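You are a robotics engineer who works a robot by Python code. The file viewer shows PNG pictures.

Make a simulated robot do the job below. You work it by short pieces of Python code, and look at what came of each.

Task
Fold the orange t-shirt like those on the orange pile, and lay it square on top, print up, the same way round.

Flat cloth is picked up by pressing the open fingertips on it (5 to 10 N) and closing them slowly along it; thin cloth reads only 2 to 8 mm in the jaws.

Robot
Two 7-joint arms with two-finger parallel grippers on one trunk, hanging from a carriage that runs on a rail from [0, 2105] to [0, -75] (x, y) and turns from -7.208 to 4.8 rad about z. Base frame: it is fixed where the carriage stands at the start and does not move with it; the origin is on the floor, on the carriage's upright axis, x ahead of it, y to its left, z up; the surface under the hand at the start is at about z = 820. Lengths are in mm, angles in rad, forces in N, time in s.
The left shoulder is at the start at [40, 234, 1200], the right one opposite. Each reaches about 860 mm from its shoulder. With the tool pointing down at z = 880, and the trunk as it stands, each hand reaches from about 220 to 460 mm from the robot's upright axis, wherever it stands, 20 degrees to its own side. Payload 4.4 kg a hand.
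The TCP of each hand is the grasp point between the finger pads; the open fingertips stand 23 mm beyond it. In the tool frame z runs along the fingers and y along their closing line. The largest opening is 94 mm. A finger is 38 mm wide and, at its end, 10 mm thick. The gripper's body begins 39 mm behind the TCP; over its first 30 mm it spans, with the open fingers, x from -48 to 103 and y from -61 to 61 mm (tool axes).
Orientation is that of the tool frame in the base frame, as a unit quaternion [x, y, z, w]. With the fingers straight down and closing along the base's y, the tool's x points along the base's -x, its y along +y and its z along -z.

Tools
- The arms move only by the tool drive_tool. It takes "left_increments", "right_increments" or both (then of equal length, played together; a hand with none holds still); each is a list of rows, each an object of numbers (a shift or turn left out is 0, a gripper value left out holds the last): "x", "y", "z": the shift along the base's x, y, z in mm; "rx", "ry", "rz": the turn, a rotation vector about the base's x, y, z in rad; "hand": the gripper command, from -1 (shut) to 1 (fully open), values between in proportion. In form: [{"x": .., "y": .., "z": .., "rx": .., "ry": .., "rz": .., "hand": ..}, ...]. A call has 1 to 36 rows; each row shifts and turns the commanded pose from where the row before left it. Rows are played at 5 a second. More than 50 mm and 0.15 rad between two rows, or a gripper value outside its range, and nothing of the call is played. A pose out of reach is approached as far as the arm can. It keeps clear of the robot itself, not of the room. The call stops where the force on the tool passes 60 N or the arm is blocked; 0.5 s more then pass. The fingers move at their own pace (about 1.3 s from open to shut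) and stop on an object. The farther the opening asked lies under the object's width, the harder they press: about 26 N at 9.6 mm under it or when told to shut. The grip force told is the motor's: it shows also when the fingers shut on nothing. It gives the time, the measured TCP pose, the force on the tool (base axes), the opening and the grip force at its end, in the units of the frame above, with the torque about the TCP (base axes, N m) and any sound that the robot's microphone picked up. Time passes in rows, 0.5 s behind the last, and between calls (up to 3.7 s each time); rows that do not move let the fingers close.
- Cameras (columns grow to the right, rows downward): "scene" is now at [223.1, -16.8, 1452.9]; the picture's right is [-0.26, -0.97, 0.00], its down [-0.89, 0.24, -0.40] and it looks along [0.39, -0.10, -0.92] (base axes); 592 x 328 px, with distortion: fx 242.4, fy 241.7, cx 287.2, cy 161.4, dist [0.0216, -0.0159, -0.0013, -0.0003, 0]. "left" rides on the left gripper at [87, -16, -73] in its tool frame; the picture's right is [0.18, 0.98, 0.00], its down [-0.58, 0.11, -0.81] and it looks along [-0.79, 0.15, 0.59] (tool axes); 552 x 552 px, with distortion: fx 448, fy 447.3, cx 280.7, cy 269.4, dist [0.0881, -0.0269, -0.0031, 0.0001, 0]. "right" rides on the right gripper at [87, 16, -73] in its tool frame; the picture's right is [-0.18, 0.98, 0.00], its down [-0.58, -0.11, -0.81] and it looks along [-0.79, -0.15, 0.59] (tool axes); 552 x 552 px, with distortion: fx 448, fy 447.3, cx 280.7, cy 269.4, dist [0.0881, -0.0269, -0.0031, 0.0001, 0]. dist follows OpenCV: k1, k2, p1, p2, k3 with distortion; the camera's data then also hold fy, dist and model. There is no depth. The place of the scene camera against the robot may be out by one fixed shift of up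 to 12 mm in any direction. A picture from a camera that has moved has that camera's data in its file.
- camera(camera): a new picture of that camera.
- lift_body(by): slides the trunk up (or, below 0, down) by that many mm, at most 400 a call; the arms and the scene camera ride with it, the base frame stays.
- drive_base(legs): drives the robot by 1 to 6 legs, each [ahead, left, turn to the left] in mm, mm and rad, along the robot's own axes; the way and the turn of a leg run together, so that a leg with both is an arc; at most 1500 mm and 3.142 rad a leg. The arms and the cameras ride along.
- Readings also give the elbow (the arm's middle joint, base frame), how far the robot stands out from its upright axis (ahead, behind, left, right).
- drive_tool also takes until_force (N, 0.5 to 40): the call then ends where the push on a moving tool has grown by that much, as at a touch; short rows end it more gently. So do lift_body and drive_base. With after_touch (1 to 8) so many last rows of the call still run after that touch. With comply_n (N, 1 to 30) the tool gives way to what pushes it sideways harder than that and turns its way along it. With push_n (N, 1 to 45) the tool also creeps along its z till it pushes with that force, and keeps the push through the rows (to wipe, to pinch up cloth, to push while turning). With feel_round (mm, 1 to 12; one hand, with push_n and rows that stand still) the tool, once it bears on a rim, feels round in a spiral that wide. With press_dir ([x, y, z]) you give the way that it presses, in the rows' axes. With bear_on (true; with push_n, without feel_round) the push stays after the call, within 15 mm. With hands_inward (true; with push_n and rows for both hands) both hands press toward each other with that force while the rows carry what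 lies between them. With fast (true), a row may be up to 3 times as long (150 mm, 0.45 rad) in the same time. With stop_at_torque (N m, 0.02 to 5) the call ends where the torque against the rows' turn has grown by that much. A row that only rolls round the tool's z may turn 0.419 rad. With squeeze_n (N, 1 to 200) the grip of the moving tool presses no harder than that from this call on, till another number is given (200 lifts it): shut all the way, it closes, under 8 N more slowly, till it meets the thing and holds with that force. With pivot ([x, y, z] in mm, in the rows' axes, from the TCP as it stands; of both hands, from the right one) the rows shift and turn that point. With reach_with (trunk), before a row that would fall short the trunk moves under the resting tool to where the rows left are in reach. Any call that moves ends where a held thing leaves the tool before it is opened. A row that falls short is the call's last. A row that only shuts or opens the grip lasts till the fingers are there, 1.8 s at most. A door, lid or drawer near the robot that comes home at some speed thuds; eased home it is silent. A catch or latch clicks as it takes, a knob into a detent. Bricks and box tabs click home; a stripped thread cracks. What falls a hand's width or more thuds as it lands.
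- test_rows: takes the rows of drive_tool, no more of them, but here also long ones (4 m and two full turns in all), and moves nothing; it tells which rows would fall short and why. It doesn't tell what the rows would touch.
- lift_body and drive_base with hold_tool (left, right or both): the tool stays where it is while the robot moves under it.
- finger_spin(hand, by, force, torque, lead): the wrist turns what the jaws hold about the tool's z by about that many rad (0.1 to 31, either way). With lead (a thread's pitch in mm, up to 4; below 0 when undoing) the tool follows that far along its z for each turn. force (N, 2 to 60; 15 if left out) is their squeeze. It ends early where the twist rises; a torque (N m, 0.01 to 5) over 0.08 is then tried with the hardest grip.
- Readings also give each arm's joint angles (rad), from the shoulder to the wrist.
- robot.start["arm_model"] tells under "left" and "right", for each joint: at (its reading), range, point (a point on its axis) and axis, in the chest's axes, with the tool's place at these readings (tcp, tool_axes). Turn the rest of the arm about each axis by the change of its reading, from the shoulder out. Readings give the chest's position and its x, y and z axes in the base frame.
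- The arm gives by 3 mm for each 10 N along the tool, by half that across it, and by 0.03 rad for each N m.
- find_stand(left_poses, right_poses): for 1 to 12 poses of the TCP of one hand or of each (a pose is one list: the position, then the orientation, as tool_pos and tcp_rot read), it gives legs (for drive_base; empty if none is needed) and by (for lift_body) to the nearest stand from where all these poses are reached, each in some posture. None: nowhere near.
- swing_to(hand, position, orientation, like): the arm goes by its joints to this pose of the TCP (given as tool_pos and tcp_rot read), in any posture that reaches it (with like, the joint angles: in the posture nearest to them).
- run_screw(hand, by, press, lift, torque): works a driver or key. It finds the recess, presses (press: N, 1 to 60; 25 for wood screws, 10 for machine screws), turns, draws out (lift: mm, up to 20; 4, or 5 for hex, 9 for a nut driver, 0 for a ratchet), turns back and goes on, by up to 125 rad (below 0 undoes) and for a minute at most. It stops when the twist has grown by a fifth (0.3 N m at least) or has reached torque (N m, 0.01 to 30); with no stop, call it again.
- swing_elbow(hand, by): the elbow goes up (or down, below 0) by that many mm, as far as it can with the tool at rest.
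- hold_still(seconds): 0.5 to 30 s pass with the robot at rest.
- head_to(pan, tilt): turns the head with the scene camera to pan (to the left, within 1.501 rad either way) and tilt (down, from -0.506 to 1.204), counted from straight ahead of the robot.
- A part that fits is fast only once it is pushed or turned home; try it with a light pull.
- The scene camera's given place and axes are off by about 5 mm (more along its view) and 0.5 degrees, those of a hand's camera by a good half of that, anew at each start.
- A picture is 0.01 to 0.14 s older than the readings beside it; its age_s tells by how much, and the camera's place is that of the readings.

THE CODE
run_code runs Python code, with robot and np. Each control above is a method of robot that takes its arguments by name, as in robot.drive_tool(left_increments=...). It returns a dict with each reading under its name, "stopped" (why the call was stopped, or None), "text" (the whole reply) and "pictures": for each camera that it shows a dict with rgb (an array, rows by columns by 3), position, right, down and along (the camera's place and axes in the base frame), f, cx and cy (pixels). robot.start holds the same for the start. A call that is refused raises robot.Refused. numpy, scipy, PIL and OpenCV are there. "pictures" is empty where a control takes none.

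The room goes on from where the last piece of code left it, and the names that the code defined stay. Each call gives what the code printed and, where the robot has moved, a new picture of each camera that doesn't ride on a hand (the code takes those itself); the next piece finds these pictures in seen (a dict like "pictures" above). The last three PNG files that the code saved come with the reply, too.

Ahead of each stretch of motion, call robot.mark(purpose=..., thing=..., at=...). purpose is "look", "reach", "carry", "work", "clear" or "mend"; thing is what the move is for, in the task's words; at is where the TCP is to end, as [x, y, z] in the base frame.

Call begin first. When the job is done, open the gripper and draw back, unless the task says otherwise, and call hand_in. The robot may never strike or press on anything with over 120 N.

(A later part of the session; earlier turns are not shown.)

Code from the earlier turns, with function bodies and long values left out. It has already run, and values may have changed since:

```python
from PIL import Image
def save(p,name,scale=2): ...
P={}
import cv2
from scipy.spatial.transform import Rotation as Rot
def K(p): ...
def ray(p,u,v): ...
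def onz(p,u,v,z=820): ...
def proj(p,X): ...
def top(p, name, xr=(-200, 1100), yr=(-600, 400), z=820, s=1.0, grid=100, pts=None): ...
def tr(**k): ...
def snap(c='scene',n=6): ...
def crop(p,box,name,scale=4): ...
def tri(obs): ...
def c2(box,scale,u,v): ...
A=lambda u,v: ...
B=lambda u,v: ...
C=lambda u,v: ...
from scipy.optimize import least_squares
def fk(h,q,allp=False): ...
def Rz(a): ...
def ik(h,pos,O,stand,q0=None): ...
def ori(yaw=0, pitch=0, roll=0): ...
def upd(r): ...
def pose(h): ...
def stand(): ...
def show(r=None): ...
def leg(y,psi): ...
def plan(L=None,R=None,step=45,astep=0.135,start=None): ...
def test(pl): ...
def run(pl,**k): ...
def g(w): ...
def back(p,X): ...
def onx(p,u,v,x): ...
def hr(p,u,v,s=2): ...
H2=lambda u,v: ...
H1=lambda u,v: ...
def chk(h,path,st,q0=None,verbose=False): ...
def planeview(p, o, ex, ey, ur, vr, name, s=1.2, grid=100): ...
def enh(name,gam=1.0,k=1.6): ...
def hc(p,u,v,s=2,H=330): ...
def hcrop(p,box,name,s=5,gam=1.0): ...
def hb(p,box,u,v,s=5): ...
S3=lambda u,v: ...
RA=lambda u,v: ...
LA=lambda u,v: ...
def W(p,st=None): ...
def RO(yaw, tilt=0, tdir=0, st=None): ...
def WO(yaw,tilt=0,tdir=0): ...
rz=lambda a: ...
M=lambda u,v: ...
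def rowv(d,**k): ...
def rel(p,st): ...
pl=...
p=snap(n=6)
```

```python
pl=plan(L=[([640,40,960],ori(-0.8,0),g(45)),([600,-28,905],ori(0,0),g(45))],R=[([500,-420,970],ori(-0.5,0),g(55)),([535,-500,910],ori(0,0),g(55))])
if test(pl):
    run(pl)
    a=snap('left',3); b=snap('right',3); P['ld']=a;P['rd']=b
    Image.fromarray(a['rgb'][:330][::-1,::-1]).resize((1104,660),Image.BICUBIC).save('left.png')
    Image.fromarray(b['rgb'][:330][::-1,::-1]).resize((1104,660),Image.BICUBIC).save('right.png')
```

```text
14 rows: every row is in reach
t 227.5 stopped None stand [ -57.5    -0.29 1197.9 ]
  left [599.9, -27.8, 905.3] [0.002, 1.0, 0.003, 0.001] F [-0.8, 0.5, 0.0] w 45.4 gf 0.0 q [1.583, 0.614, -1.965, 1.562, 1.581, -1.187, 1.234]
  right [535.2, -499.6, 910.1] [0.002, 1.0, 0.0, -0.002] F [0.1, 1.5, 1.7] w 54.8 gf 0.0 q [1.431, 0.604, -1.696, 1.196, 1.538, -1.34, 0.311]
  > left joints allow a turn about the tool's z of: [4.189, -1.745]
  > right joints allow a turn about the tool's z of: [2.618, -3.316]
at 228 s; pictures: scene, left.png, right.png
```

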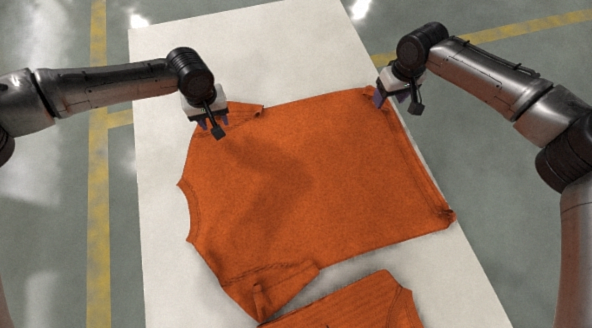

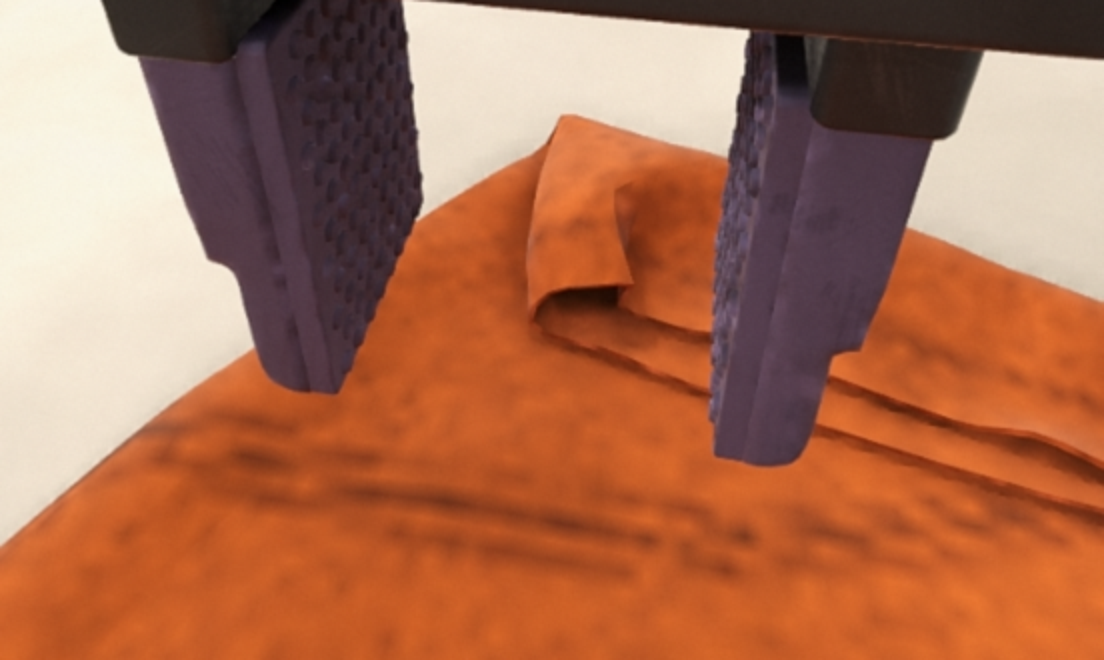

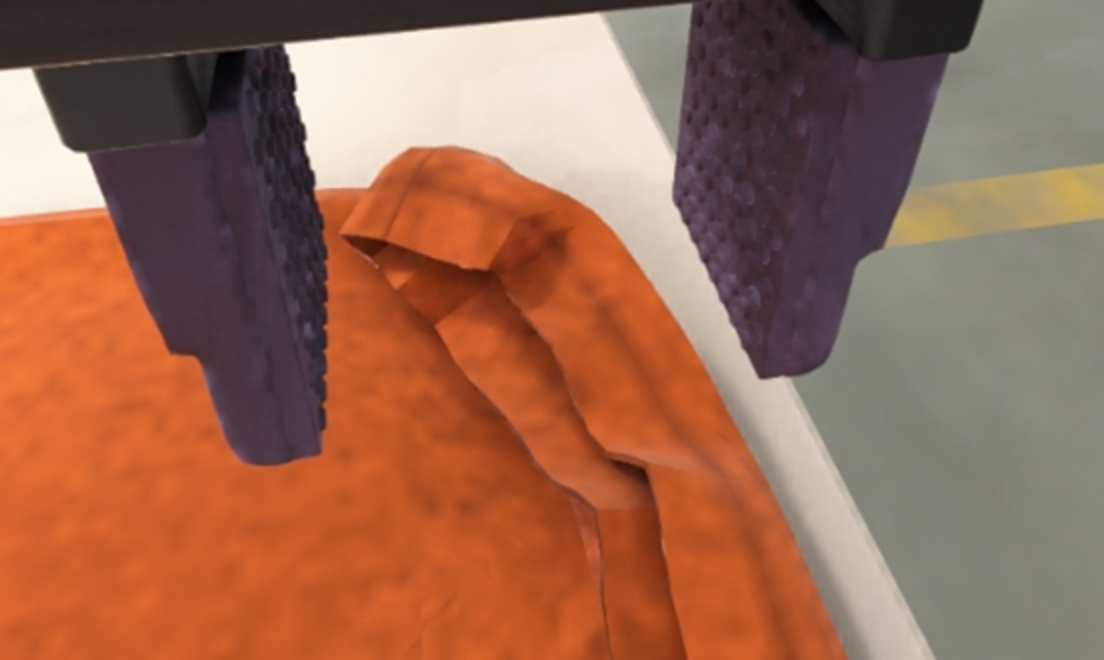

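```python
from scipy.ndimage import map_coordinates
HD={'scene':0,'s1':0,'s2':-1.179,'s3':-1.179,'h1':-0.071,'h2':-0.071,'g1':-0.071,'f1':-0.925,'f2':-0.925,'f3':0.325,'m1':0.325,'pile3':-1.11,'k1':-0.29}
def corr(p,psi,c):
    R=np.array([p['right'],p['down'],p['along']],float).T
    R2=R@Rot.from_rotvec(c[:3]).as_matrix()
    q=dict(p); q['right'],q['down'],q['along']=R2.T
    q['position']=np.asarray(p['position'],float)+R@c[3:6]+Rz(psi)@c[6:9]; return q
def tcorn(t):
    x0,x1,y0,y1,a=t; c=np.array([[x0,y0,0],[x1,y0,0],[x1,y1,0],[x0,y1,0]],float)
    return (c-[290,-170,0])@Rz(a).T+[290,-170,820]
t0=np.array([-500,1075,-552,210,-0.012]); c0=np.zeros(9)
def extract(c,t,win=5):
    out=[]
    C=tcorn(t)
    for k,psi in HD.items():
        p=corr(P[k],psi,c); im=P[k]['rgb'].astype(float); G=im[...,0]
        for e in range(4):
            A_,B_=C[e],C[(e+1)%4]
            if e==2 and p['position'][1]>190: continue
            for s in np.linspace(.02,.98,60):
                X=A_+(B_-A_)*s; cen=np.array([290,-170,820.]); d=(B_-A_)/np.linalg.norm(B_-A_); inw=np.cross([0,0,1],d)
                u=proj(p,[X,X+d*10,X+inw*10])
                if not(8<u[0,0]<583 and 8<u[0,1]<319): continue
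                tt=u[1]-u[0]; tt/=np.linalg.norm(tt); n=np.array([-tt[1],tt[0]]); n*=np.sign(n@(u[2]-u[0]))
                ss=np.arange(-win-2,win+2.01,.25)
                pr=np.array([np.mean([map_coordinates(im[...,ch],[u[0,1]+ss*n[1]+o*tt[1],u[0,0]+ss*n[0]+o*tt[0]],order=1) for o in(-1,0,1)],0) for ch in range(3)])
                a_=pr[:,:6].mean(1);b_=pr[:,-6:].mean(1)
                if b_.min()<150 or np.ptp(b_)>30 or not(75<a_[1]<160) or a_[1]<a_[0]+2 or np.ptp(a_)>25 or b_[0]-a_[0]<45: continue
                if pr[0].min()<a_[0]-25: continue
                h=(a_[0]+b_[0])/2; i=np.argmax(pr[0]>h)
                if i==0: continue
                s0=ss[i-1]+.25*(h-pr[0,i-1])/(pr[0,i]-pr[0,i-1])
                out.append((k,e,u[0]+s0*n))
    return out
def fit(obs,c,t):
    grp={}
    for k,e,u in obs: grp.setdefault(k,[]).append((e,u))
    nr={k:cv2.undistortPoints(np.array([[u] for e,u in v]),K(P[k]),np.asarray(P[k]['dist'],float))[:,0] for k,v in grp.items()}
    def f(x):
        c,t=x[:9],x[9:]; C=tcorn(t); res=[]
        for k,v in grp.items():
            p=corr(P[k],HD[k],c); R=np.array([p['right'],p['down'],p['along']]); es=np.array([e for e,u in v])
            N=np.cross(C-p['position'],np.roll(C,-1,0)-p['position'])@R.T; N/=np.linalg.norm(N[:,:2],axis=1)[:,None]
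            res.append(242*(np.c_[nr[k],np.ones(len(v))]*N[es]).sum(1))
        return np.r_[np.concatenate(res),c[:3]/0.01,c[3:6]/5,c[6:9]/7]
    s=least_squares(f,np.r_[c,t],loss='soft_l1',f_scale=0.4,x_scale=np.r_[[.01]*3,[5]*6,[5]*4,.01])
    return s.x[:9],s.x[9:],s.fun[:-9]
c,t=c0,t0
for win in(6,3):
    obs=extract(c,t,win); c,t,res=fit(obs,c,t); print(len(obs),np.round(c,4),t.round(3),np.median(np.abs(res)))
CAL=c; TAB=t; print(tcorn(t), c[:3]*1000)
for uv in [(610,40),(670,160),(800,400),(920,640)]: print(onz(*hc(P['rd'],*uv),820))
```

```text
858 [ 0.01 -0.   -0.02  0.06 -1.85 -4.02  0.51 -0.04 -0.92] [-504.2  1093.98 -564.83  213.05    0.  ] 0.07893805737490095
869 [ 0.01 -0.   -0.02 -0.04 -1.6  -3.75  0.51  0.   -0.89] [-503.91 1093.6  -564.53  213.01    0.  ] 0.07603277348594273
[[-503.57 -565.2   820.  ]
 [1093.93 -563.85  820.  ]
 [1093.28  213.69  820.  ]
 [-504.23  212.34  820.  ]] [  6.43  -1.37 -15.16]
[ 706.91 -555.89  820.  ]
[ 639.24 -556.51  820.  ]
[ 556.42 -559.15  820.  ]
[ 509.04 -558.9   820.  ]
at 228 s; pictures: none, as the robot has not moved
```

```python
print([onz(*hc(P['lb'],*uv),820).round(1) for uv in [(20,162),(400,440),(680,650)]])
print([onz(*hc(P['lc'],*uv),820).round(1) for uv in [(20,345),(250,500),(480,650)]])
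f3=corr(P['f3'],0.325,CAL)
print('tab',onz(f3,*S3(66,892)[1:],827),'(333,180)','far corner',onz(f3,*S3(668,205)[1:],837),'(652,-2.6)')
def sc(n=5):
    return corr(snap('scene',n),stand()[1],CAL)
p=sc(); P['k2']=p
crop(p,(355,75,405,125),'a.png',16); crop(corr(P['k1'],-0.29,CAL),(195,90,245,135),'b.png',16)
```

```text
[array([448.7, 215.3, 820. ]), array([322.8, 215.9, 820. ]), array([267.6, 215.4, 820. ])]
[array([376.4, 215.4, 820. ]), array([333.6, 215.4, 820. ]), array([302.1, 214.4, 820. ])]
tab [324.42 180.24 827.  ] (333,180) far corner [650.27 -10.73 837.  ] (652,-2.6)
at 228 s; pictures: a.png, b.png
```

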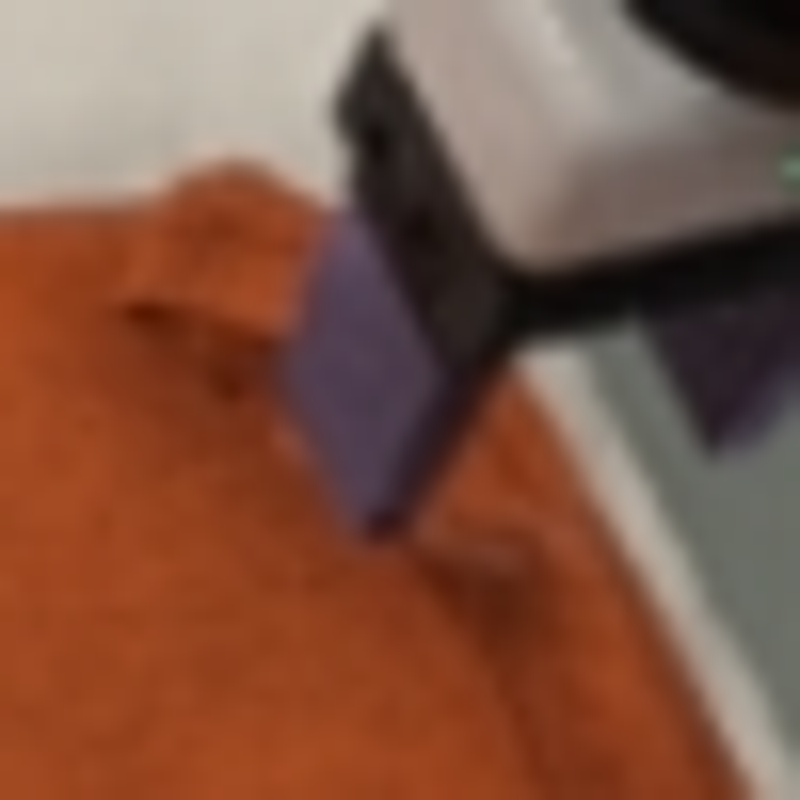

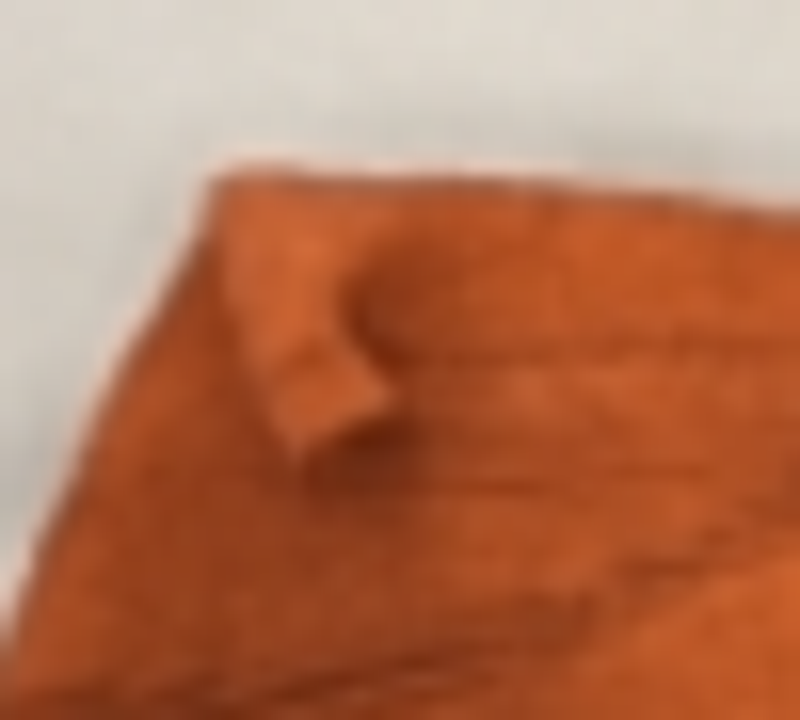

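```python
for h,k,w,pts in [('left','ld',45.4,[(338,394),(423,205),(715,457)]),('right','rd',54.8,[(322,457),(760,379),(673,195)])]:
    T,O=pose(h); q=P[k]
    for uv in pts:
        d=O.T@ray(*hc(q,*uv)); o=O.T@(q['position']-T)
        print(h,(o+d*(23-o[2])/d[2]).round(1),w/2)
k1=corr(P['k1'],-0.29,CAL)
print('cuff R',tri([hc(P['ld'],632,285),(k1,)+c2((195,90),16,395,400)]))
print('cuff L',tri([hc(P['ld'],530,312),(k1,)+c2((195,90),16,297,460)]))
print('fold top',tri([hc(P['ld'],563,116),(k1,)+c2((195,90),16,222,170)]))
for z in (826,830,835,840): print(z,onz(*hc(P['ld'],632,285),z),onz(*hc(P['ld'],535,325),z),'|',onz(*hc(P['rd'],343,236),z),onz(*hc(P['rd'],492,269),z),onz(*hc(P['rd'],420,148),z))
print('hem',tri([hc(P['rd'],343,236),(P['k2'],)+c2((355,75),16,118,310)]))
```

```text
left [20.7 22.1 23. ] 22.7
left [-15.8  22.   23. ] 22.7
left [ 20.7 -25.2  23. ] 22.7
right [20.3 30.7 23. ] 27.4
right [ 19.3 -24.4  23. ] 27.4
right [-17.1 -24.3  23. ] 27.4
cuff R (array([643.04, -39.05, 841.76]), [array([-0.8, -0.6]), array([-0.1, -0. ])])
cuff L (array([644.28, -17.4 , 828.26]), [array([-1. , -0.2]), array([-0.1,  0. ])])
fold top (array([703.84, -15.5 , 838.49]), [array([-2. , -0.3]), array([-0.4,  0.1])])
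826 [658.36 -38.03 826.  ] [642.82 -18.33 826.  ] | [ 618.52 -464.34  826.  ] [ 600.21 -499.26  826.  ] [ 650.52 -485.92  826.  ]
830 [654.53 -38.2  830.  ] [639.4  -19.02 830.  ] | [ 614.2 -464.8  830. ] [ 596.34 -498.83  830.  ] [ 645.37 -485.83  830.  ]
835 [649.76 -38.41 835.  ] [635.13 -19.88 835.  ] | [ 608.79 -465.38  835.  ] [ 591.51 -498.3   835.  ] [ 638.95 -485.73  835.  ]
840 [644.98 -38.63 840.  ] [630.87 -20.74 840.  ] | [ 603.38 -465.95  840.  ] [ 586.69 -497.77  840.  ] [ 632.52 -485.62  840.  ]
hem (array([ 594.5 , -466.58,  847.39]), [array([ 0.5, -1.5]), array([ 0.1, -0.2])])
at 228 s; pictures: none, as the robot has not moved
```

```python
top(k1,'top.png',xr=(50,780),yr=(-590,160),z=825,s=1.5,grid=50)
s2=corr(P['s2'],-1.179,CAL); s1=corr(P['s1'],0,CAL); s0=corr(P['scene'],0,CAL); p3=corr(P['pile3'],-1.11,CAL)
P3=lambda u,v:(p3,)+c2((410,80),5,u,v)
Cc=lambda u,v:(s2,)+C(u,v)[1:]
C=lambda u,v:(P['s2'],)+c2((120,130),6,u,v)
for nm,a_,b_ in [('tipL',(97,456),(490,115)),('tipR',(283,155),(724,266)),('barL',(594,718),(267,334)),('barR',(790,300),(580,568)),('shL',(62,630),(385,72)),('shR',(400,50),(827,368)),('botR',(1065,298),(552,785)),('botL',(805,945),(84,402))]:
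    print(nm,tri([Cc(*a_),P3(*b_)]))
top(s2,'a.png',xr=(-200,170),yr=(-400,30),z=862,s=2.2,grid=50)
```

```text
tipL (array([  73.48, -370.99,  843.03]), [array([-0.2,  0.1]), array([0.1, 0.1])])
tipR (array([ -71.58, -387.29,  844.03]), [array([-0.3,  0.2]), array([0.2, 0.2])])
barL (array([  63.83, -126.93,  856.59]), [array([-0.1,  0.1]), array([0.1, 0.1])])
barR (array([-116.51, -146.57,  854.61]), [array([-0.,  0.]), array([0.1, 0. ])])
shL (array([ 131.53, -328.34,  857.61]), [array([-0.2,  0.1]), array([0.1, 0.1])])
shR (array([-140.01, -369.49,  848.03]), [array([ 0.2, -0.2]), array([-0.2, -0.2])])
botR (array([-171.95,  -42.84,  850.64]), [array([-0.3,  0.3]), array([0.5, 0.5])])
botL (array([ 95.67, -15.95, 855.42]), [array([-0.6,  0.7]), array([0.4, 0.6])])
at 228 s; pictures: top.png, a.png
```

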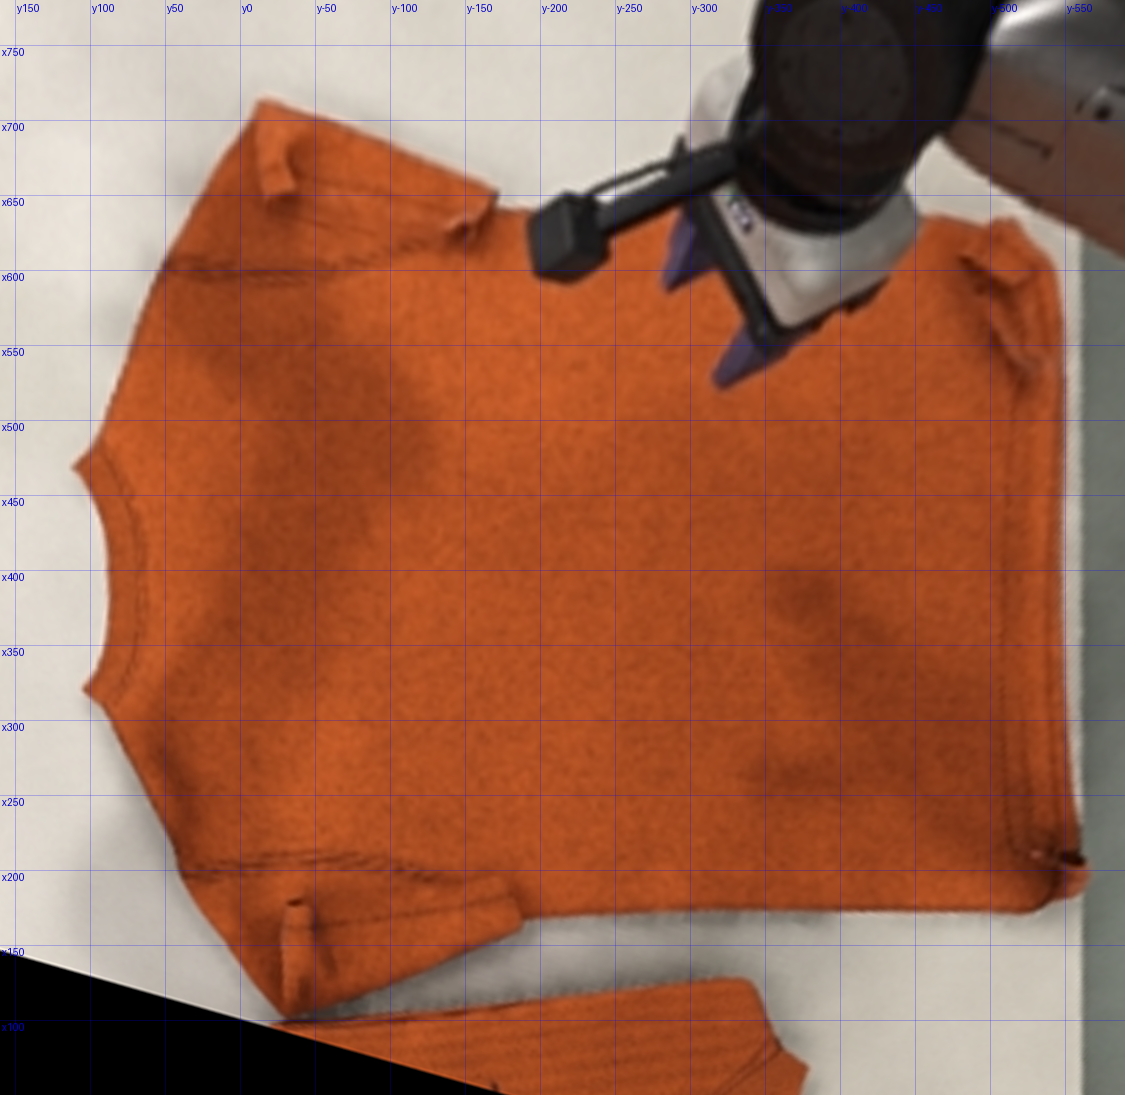

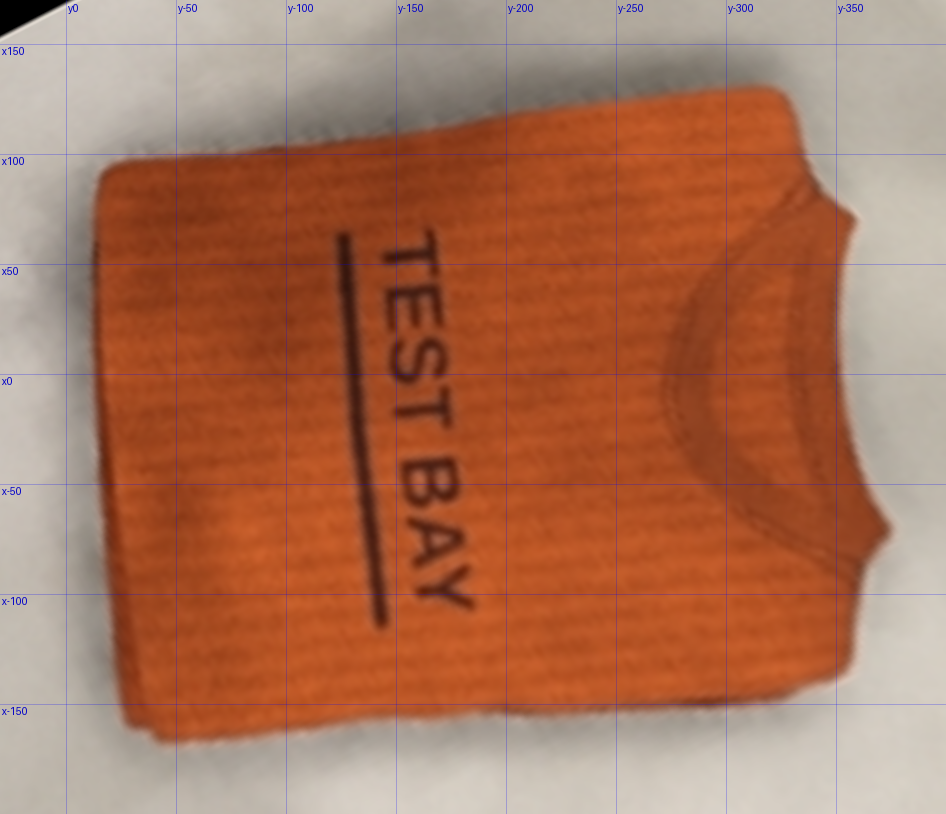

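```python
robot.mark(purpose="reach",thing="far sleeve and hem corner of the orange t-shirt",at=[648,-26,851])
run(plan(L=[([646,-26,880],ori(0.05,0),g(42)),([648,-26,850.5],None,None)],R=[([592,-487,885],ori(-0.35,0),g(55)),([597,-488,851],None,None)],step=15))
a=snap('left',1); b=snap('right',1)
Image.fromarray(np.hstack([a['rgb'][:330][::-1,::-1],b['rgb'][:330][::-1,::-1]])).resize((1656,495),Image.BICUBIC).save('hands.png')
```

```text
t 229.5 stopped None stand [ -57.6    -0.29 1198.7 ]
  left [647.3, -25.9, 849.9] [-0.025, 1.0, -0.001, -0.001] F [-0.2, -0.3, 0.7] w 42.2 gf 0.0 q [1.463, 0.527, -1.95, 1.274, 1.609, -1.126, 1.1]
  right [596.7, -488.3, 851.6] [0.17, 0.985, 0.0, 0.003] F [0.7, 0.9, 1.2] w 54.8 gf 0.0 q [1.319, 0.325, -1.649, 0.682, 1.539, -1.281, 0.422]
  > left joints allow a turn about the tool's z of: [4.014, -1.92]
  > right joints allow a turn about the tool's z of: [2.443, -3.316]
at 230 s; pictures: scene, hands.png
```

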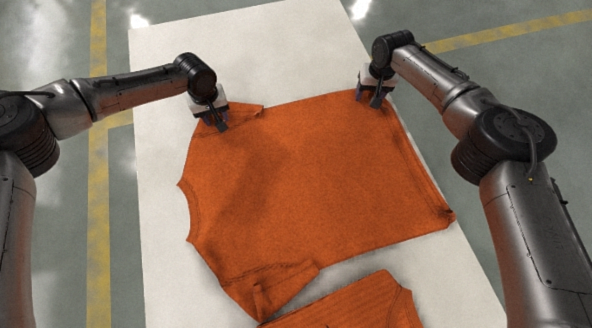

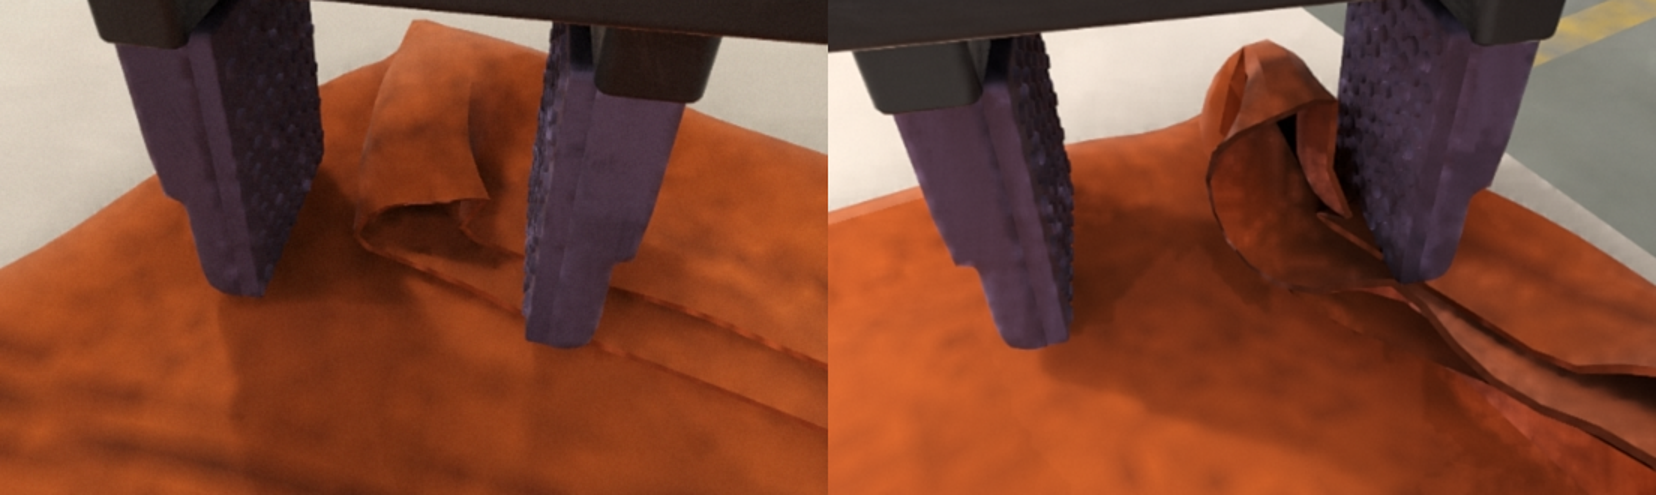

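```python
yl=pose('left')[1][:,1]; yr=pose('right')[1][:,1]
run({'left_increments':[rowv(-3*yl,hand=g(30)),rowv(-3*yl,hand=g(16)),rowv(0*yl,hand=-1)],'right_increments':[rowv(-7*yr,hand=g(36)),rowv(-7*yr,hand=g(18)),rowv(0*yr,hand=-1)]})
robot.mark(purpose="work",thing="far side of the orange t-shirt",at=[335,-70,860])
L=[([640,-35,900],ori(0.15),-1),([600,-45,945],ori(0.3),-1),([535,-56,965],ori(0.45),-1)]
R=[([592,-512,885],ori(0.1),-1),([570,-535,905],ori(0.65),-1),([540,-548,915],ori(1.2),-1)]
pl=plan(L=L,R=R,step=25,astep=0.14)
if test(pl): run(pl)
p=sc(2); top(p,'top.png',xr=(50,780),yr=(-590,160),z=825,s=1.3,grid=50)
a=snap('left',1); b=snap('right',1)
Image.fromarray(np.hstack([a['rgb'][:330][::-1,::-1],b['rgb'][:330][::-1,::-1]])).save('hands.png')
```

```text
t 231.6 stopped None stand [ -57.8    -0.29 1200.5 ]
  left [648.5, -32.4, 850.3] [-0.026, 1.0, -0.002, 0.0] F [-0.7, 0.4, 0.2] w 3.1 gf 25.3 q [1.466, 0.508, -1.963, 1.257, 1.623, -1.117, 1.1]
  right [592.8, -502.4, 851.7] [0.174, 0.985, 0.0, 0.004] F [0.0, 0.8, 3.4] w 4.0 gf 26.2 q [1.314, 0.342, -1.639, 0.675, 1.536, -1.279, 0.403]
  > left joints allow a turn about the tool's z of: [4.014, -1.92]
  > right joints allow a turn about the tool's z of: [2.618, -3.316]
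12 rows: every row is in reach
t 234.7 stopped None stand [ -57.6    -0.29 1200.  ]
  left [535.0, -55.3, 965.1] [-0.223, 0.975, 0.002, -0.001] F [-1.1, -0.4, -0.1] w 3.1 gf 25.1 q [1.707, 0.616, -1.963, 1.808, 1.609, -1.243, 1.906]
  right [539.9, -547.5, 915.0] [-0.566, 0.825, -0.003, 0.001] F [0.5, 2.0, 0.9] w 3.8 gf 26.1 q [1.421, 0.616, -1.667, 1.068, 1.546, -1.347, -1.035]
  > left joints allow a turn about the tool's z of: [4.887, -1.047]
  > right joints allow a turn about the tool's z of: [4.014, -1.92]
at 235 s; pictures: scene, top.png, hands.png
```

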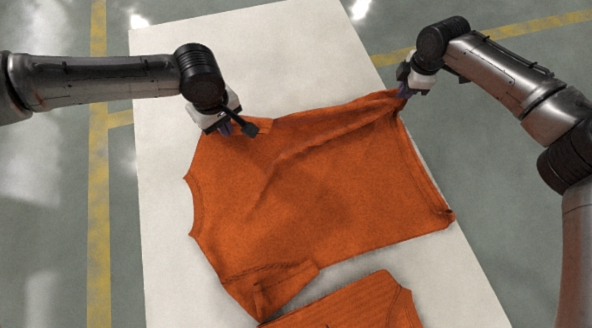

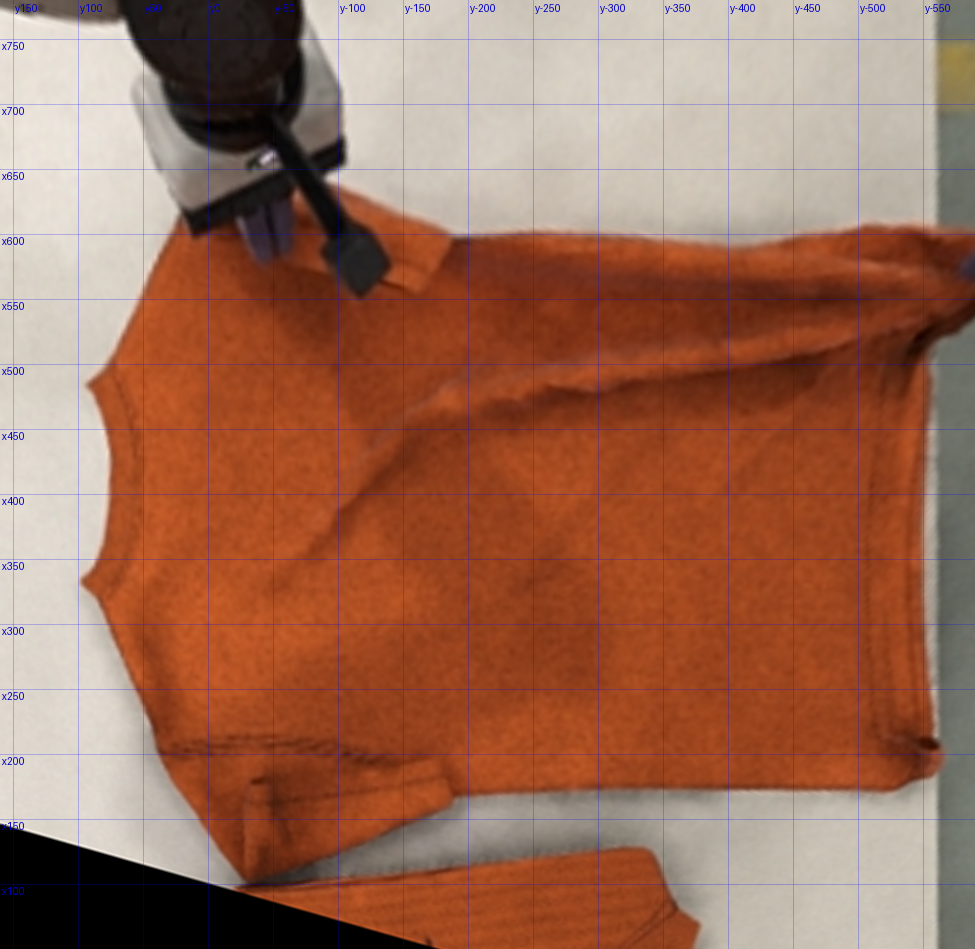

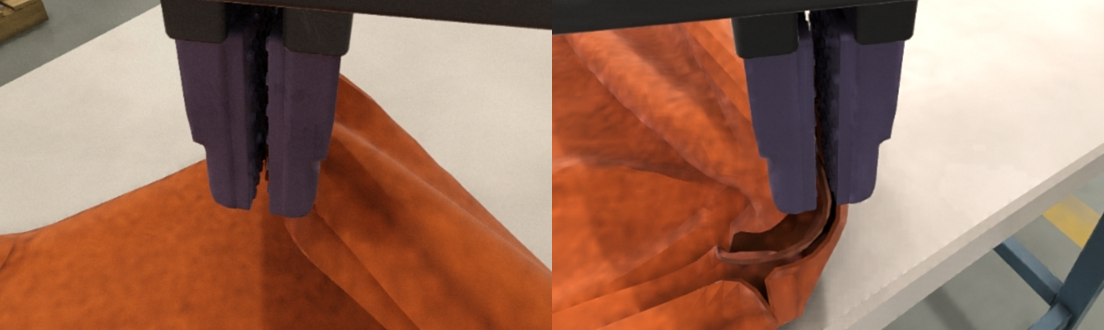

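```python
b=snap('right',4)
im=Image.fromarray(b['rgb'][:330][::-1,::-1]).resize((1380,825),Image.BICUBIC); im.save('right.png'); enh('right.png',k=0.8)
p=sc(6); crop(p,(240,50,460,230),'a.png',5); enh('a.png',k=0.8)
```

```text
at 235 s; pictures: right.png, a.png
```

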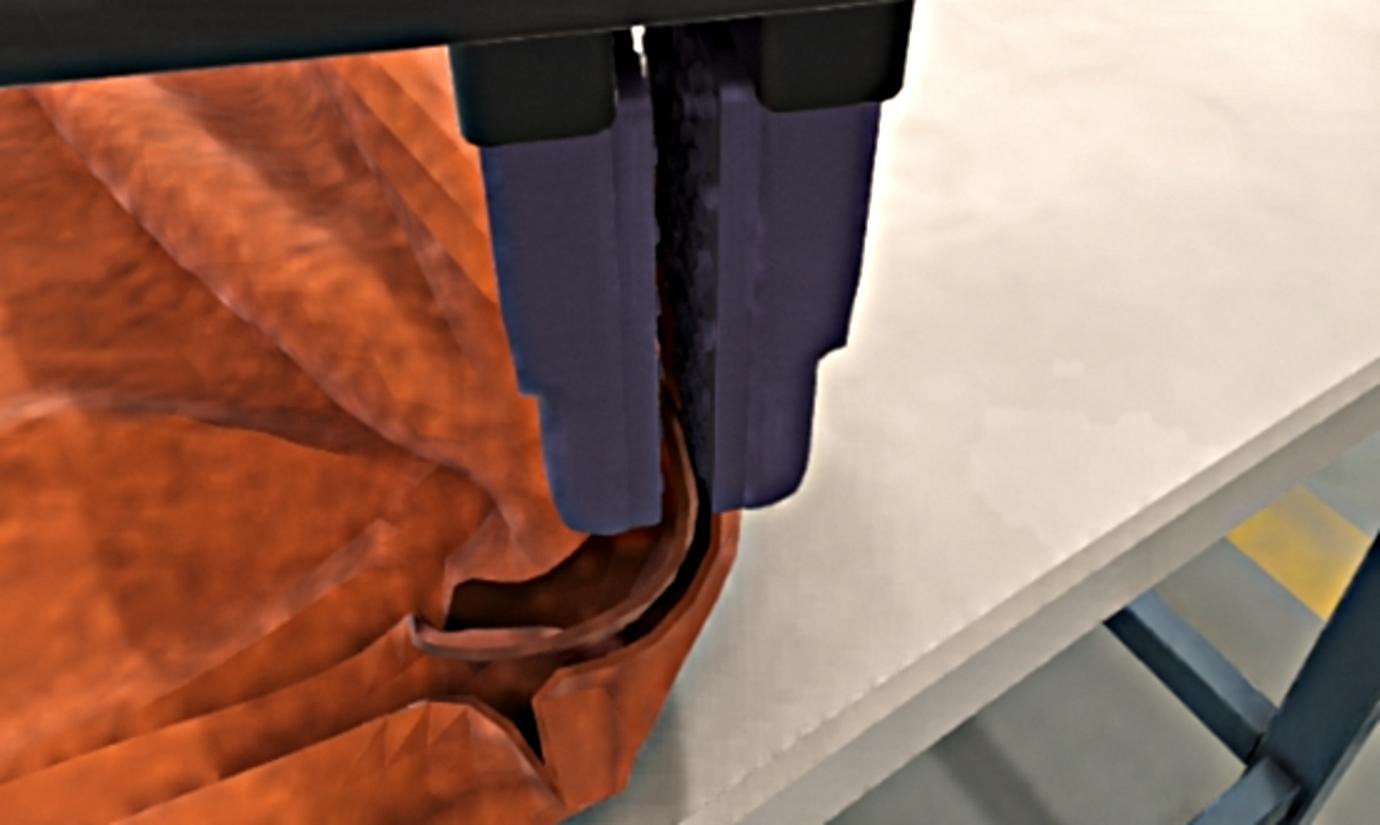

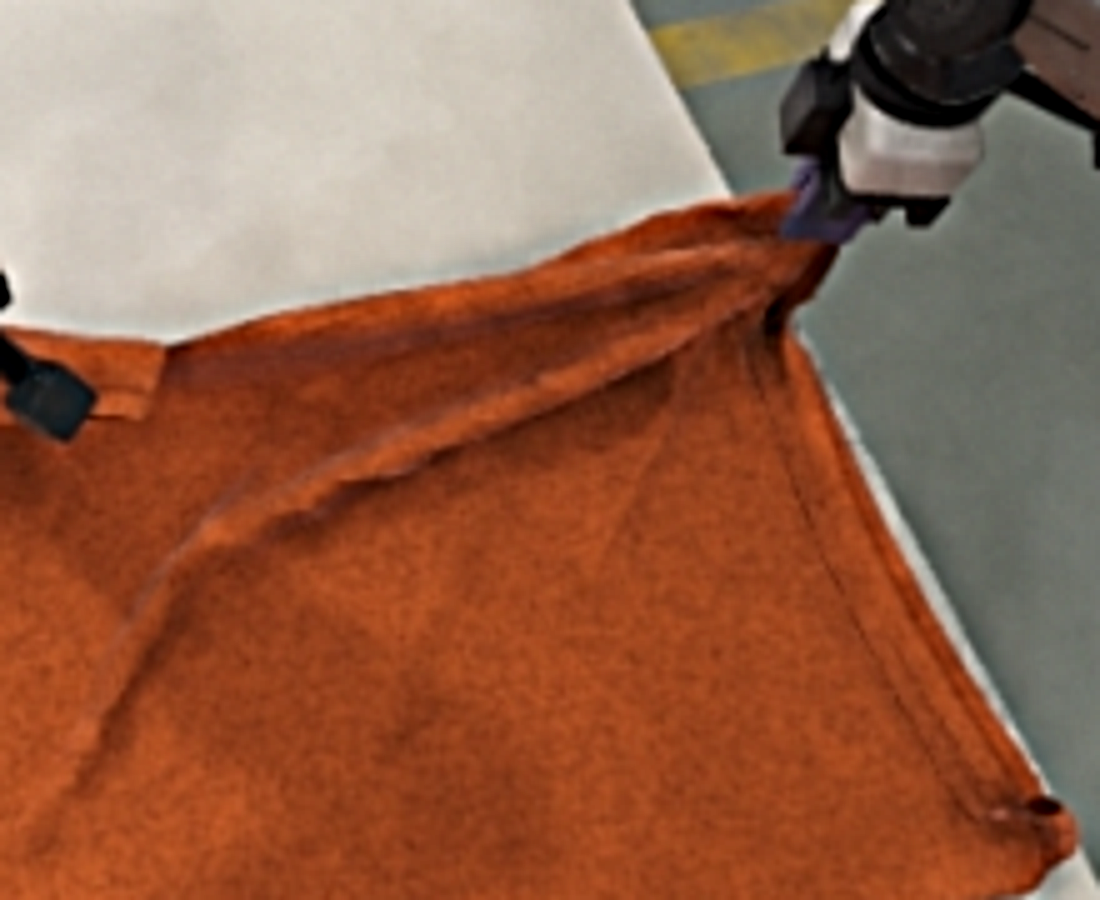

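```python
robot.mark(purpose="mend",thing="far hem corner of the orange t-shirt",at=[606,-500,856])
L=[([610,-50,945],ori(0.3),-1),([700,-55,895],ori(0.15),-1)]
R=[([575,-520,895],ori(0.45),-1),([606,-500,858],ori(-0.3),-1)]
run(plan(L=L,R=R,step=25,astep=0.14))
p=sc(4); top(p,'top.png',xr=(50,780),yr=(-590,160),z=825,s=1.3,grid=50)
b=snap('right',2); Image.fromarray(b['rgb'][:330][::-1,::-1]).resize((1104,660),Image.BICUBIC).save('right.png')
```

```text
t 238.0 stopped None stand [ -57.6    -0.29 1198.9 ]
  left [700.1, -55.0, 894.4] [-0.078, 0.997, -0.003, 0.002] F [-1.2, -0.8, 0.5] w 3.1 gf 25.3 q [1.489, 0.398, -1.89, 0.998, 1.702, -1.227, 1.042]
  right [605.8, -499.5, 857.5] [0.149, 0.989, 0.002, -0.001] F [-0.3, 0.6, 1.6] w 3.8 gf 26.0 q [1.319, 0.269, -1.618, 0.534, 1.548, -1.306, 0.279]
  > left joints allow a turn about the tool's z of: [4.014, -1.92]
  > right joints allow a turn about the tool's z of: [2.618, -3.142]
at 238 s; pictures: scene, top.png, right.png
```

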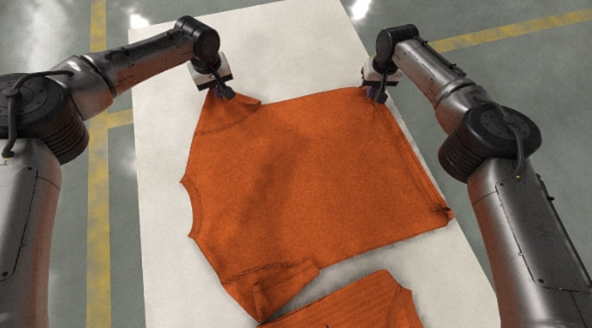

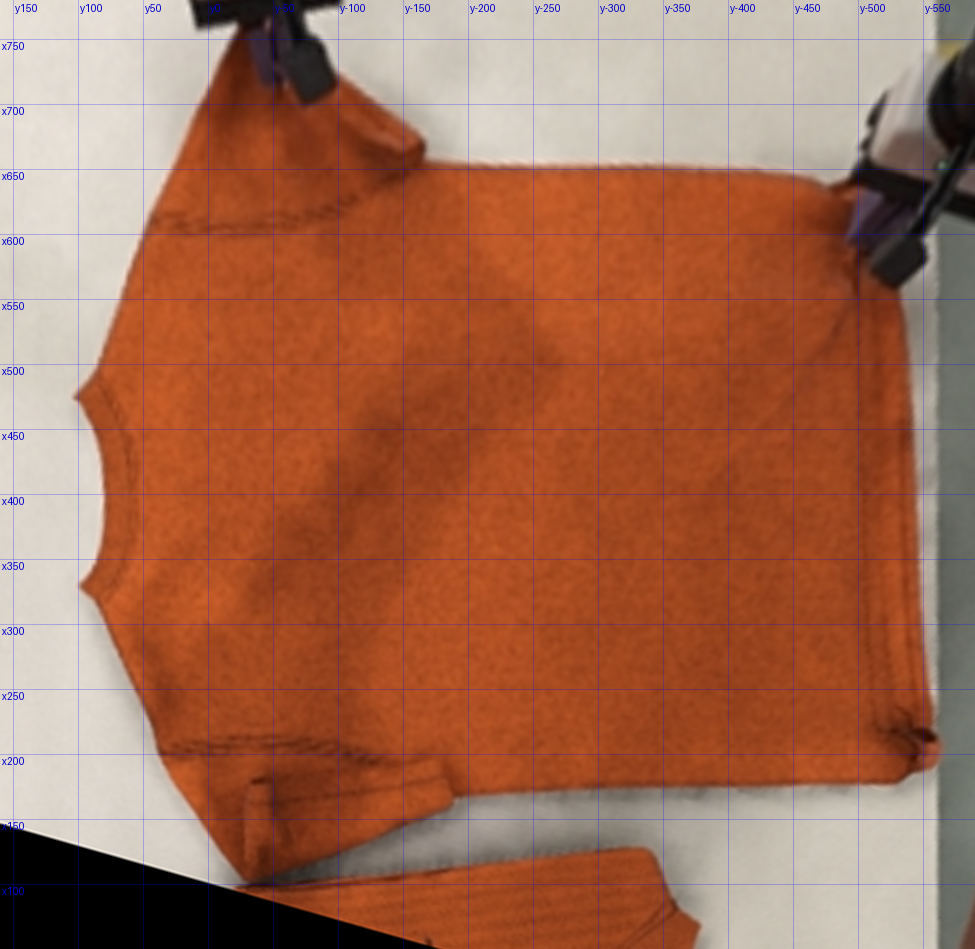

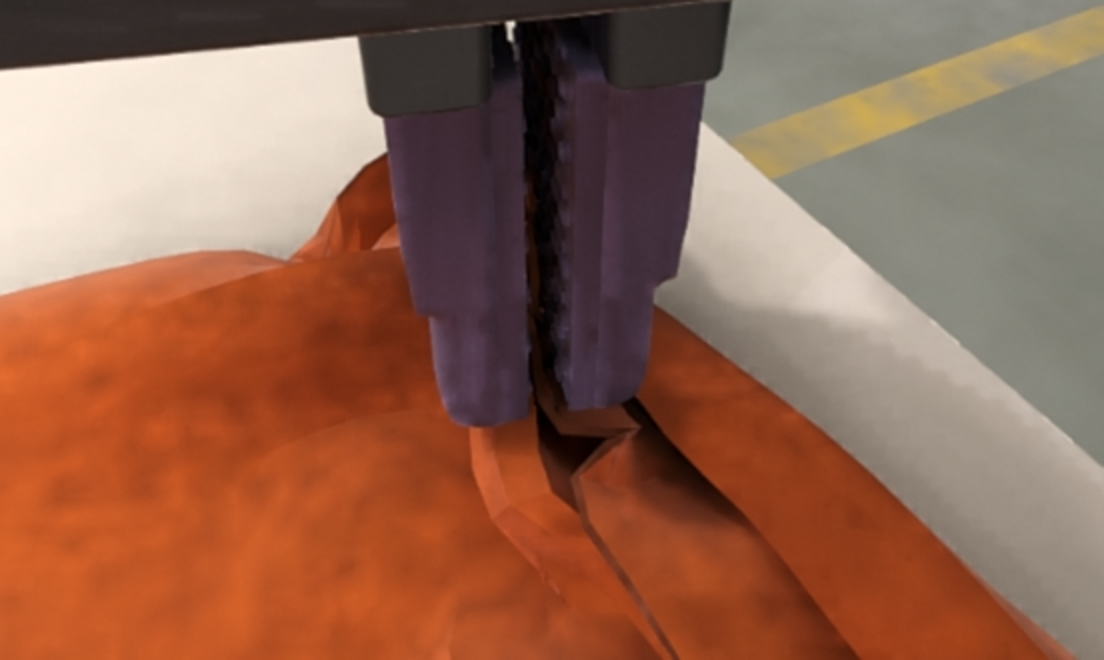

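```python
run(plan(R=[([605,-499,858],None,g(48),3),([603,-497,868],None,None)]))
b=snap('right',2); P['re']=b; Image.fromarray(b['rgb'][:330][::-1,::-1]).resize((1104,660),Image.BICUBIC).save('right.png')
```

```text
t 240.5 stopped None stand [ -57.5    -0.29 1199.1 ]
  left [700.0, -54.6, 894.3] [-0.075, 0.997, -0.003, 0.002] F [-1.5, -0.4, 0.2] w 3.1 gf 25.2 q [1.489, 0.398, -1.89, 0.998, 1.702, -1.227, 1.033]
  right [603.3, -497.3, 867.8] [0.15, 0.989, 0.002, -0.001] F [0.4, 1.3, 0.1] w 47.7 gf 0.1 q [1.351, 0.302, -1.674, 0.613, 1.588, -1.302, 0.325]
  > right joints allow a turn about the tool's z of: [2.618, -3.316]
at 241 s; pictures: scene, right.png
```

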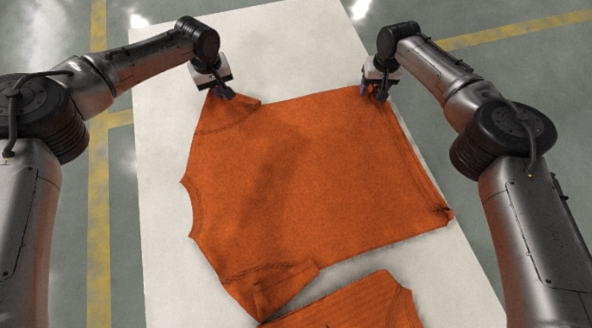

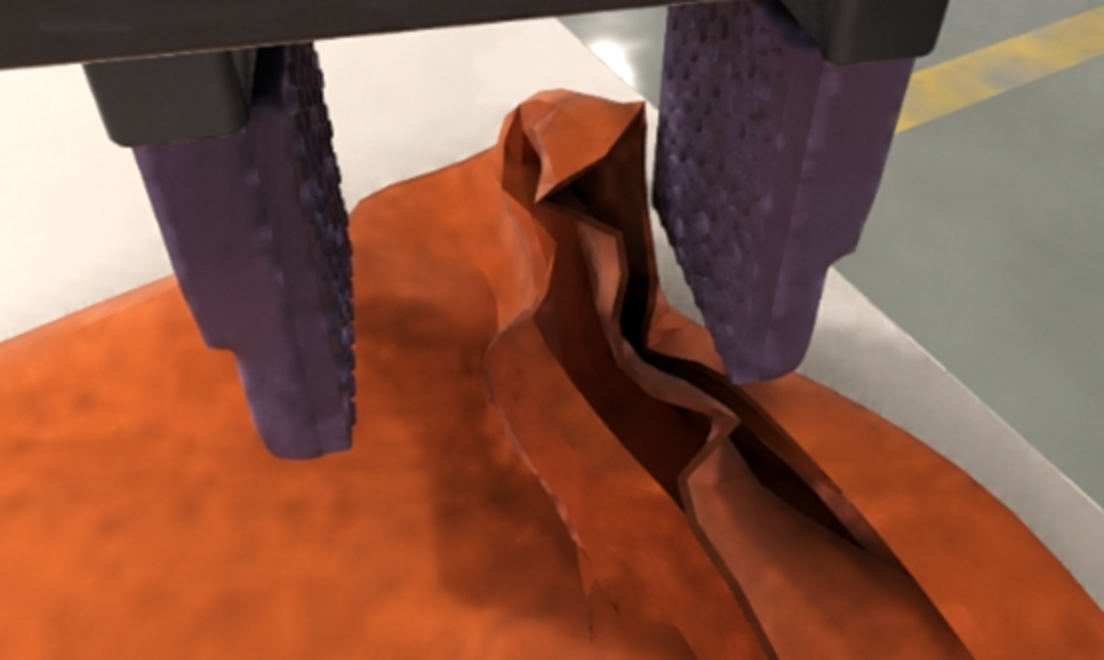

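```python
run(plan(R=[([615,-504,874],None,None)]))
b=snap('right',2); P['rf']=b; Image.fromarray(b['rgb'][:330][::-1,::-1]).resize((1104,660),Image.BICUBIC).save('right.png')
```

```text
t 241.2 stopped None stand [ -57.6    -0.29 1199.2 ]
  left [700.2, -54.6, 894.5] [-0.075, 0.997, -0.003, 0.002] F [-1.1, 0.2, 1.1] w 3.1 gf 25.3 q [1.489, 0.398, -1.89, 0.998, 1.702, -1.227, 1.033]
  right [614.8, -504.0, 874.3] [0.15, 0.989, 0.002, -0.001] F [1.3, 1.6, -0.1] w 47.7 gf 0.0 q [1.351, 0.22, -1.651, 0.426, 1.604, -1.325, 0.216]
  > right joints allow a turn about the tool's z of: [2.793, -3.142]
at 242 s; pictures: scene, right.png
```

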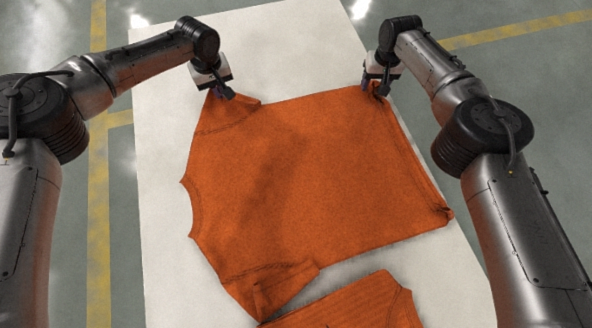

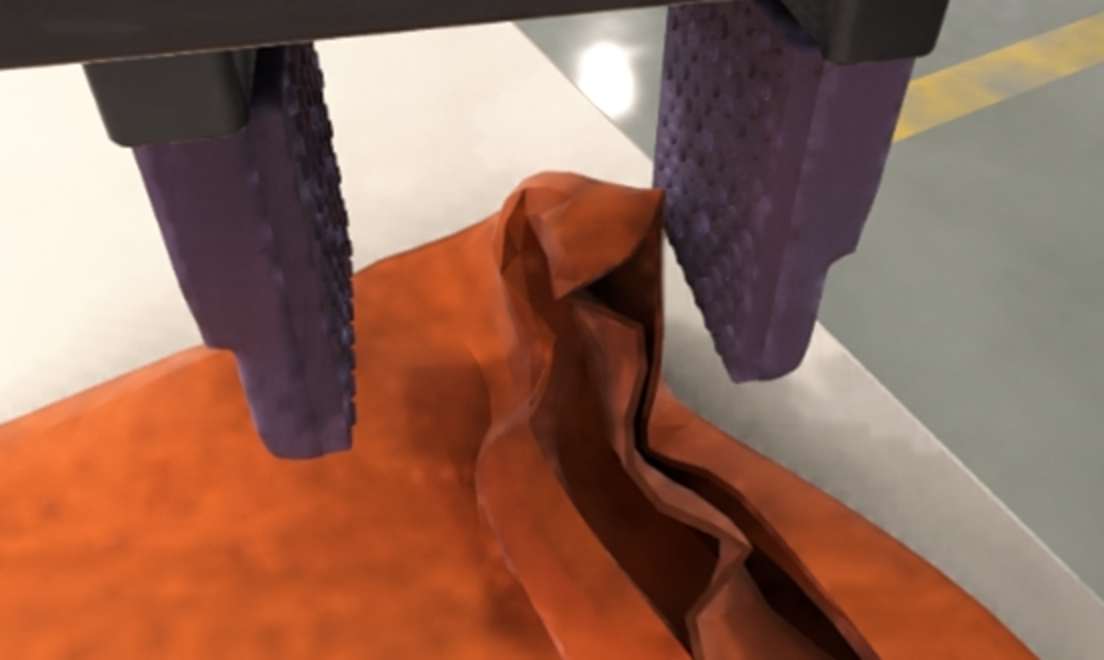

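```python
for nm,a_,b_ in [('tipR',(644,102),(663,190)),('corner',(537,203),(556,297)),('seam',(521,104),(527,190)),('top',(555,90),(550,172)),('pleat',(553,240),(556,342)),('pleat2',(533,318),(528,422)),('hem',(622,232),(643,328)),('hem2',(737,420),(751,549))]:
    print(nm,tri([hc(P['re'],*a_),hc(P['rf'],*b_)]))
```

```text
tipR (array([ 613.04, -520.37,  864.79]), [array([-5. ,  1.1]), array([ 5.4, -1.1])])
corner (array([ 611.38, -502.09,  853.94]), [array([-6.5,  1.4]), array([ 6.9, -1.5])])
seam (array([ 626.98, -506.53,  859.99]), [array([-3.5,  0.3]), array([ 3.7, -0.3])])
top (array([ 631.29, -513.83,  857.56]), [array([-0.4, -0. ]), array([0.4, 0. ])])
pleat (array([ 607.88, -501.54,  849.23]), [array([-2.5,  0.1]), array([ 2.7, -0.1])])
pleat2 (array([ 606.46, -496.87,  836.37]), [array([-0.9, -0. ]), array([0.9, 0.1])])
hem (array([ 604.13, -512.11,  849.74]), [array([-5.8,  1.2]), array([ 6.2, -1.2])])
hem2 (array([ 576.79, -511.89,  839.03]), [array([-2.2,  0. ]), array([2.4, 0. ])])
at 242 s; pictures: none, as the robot has not moved
```

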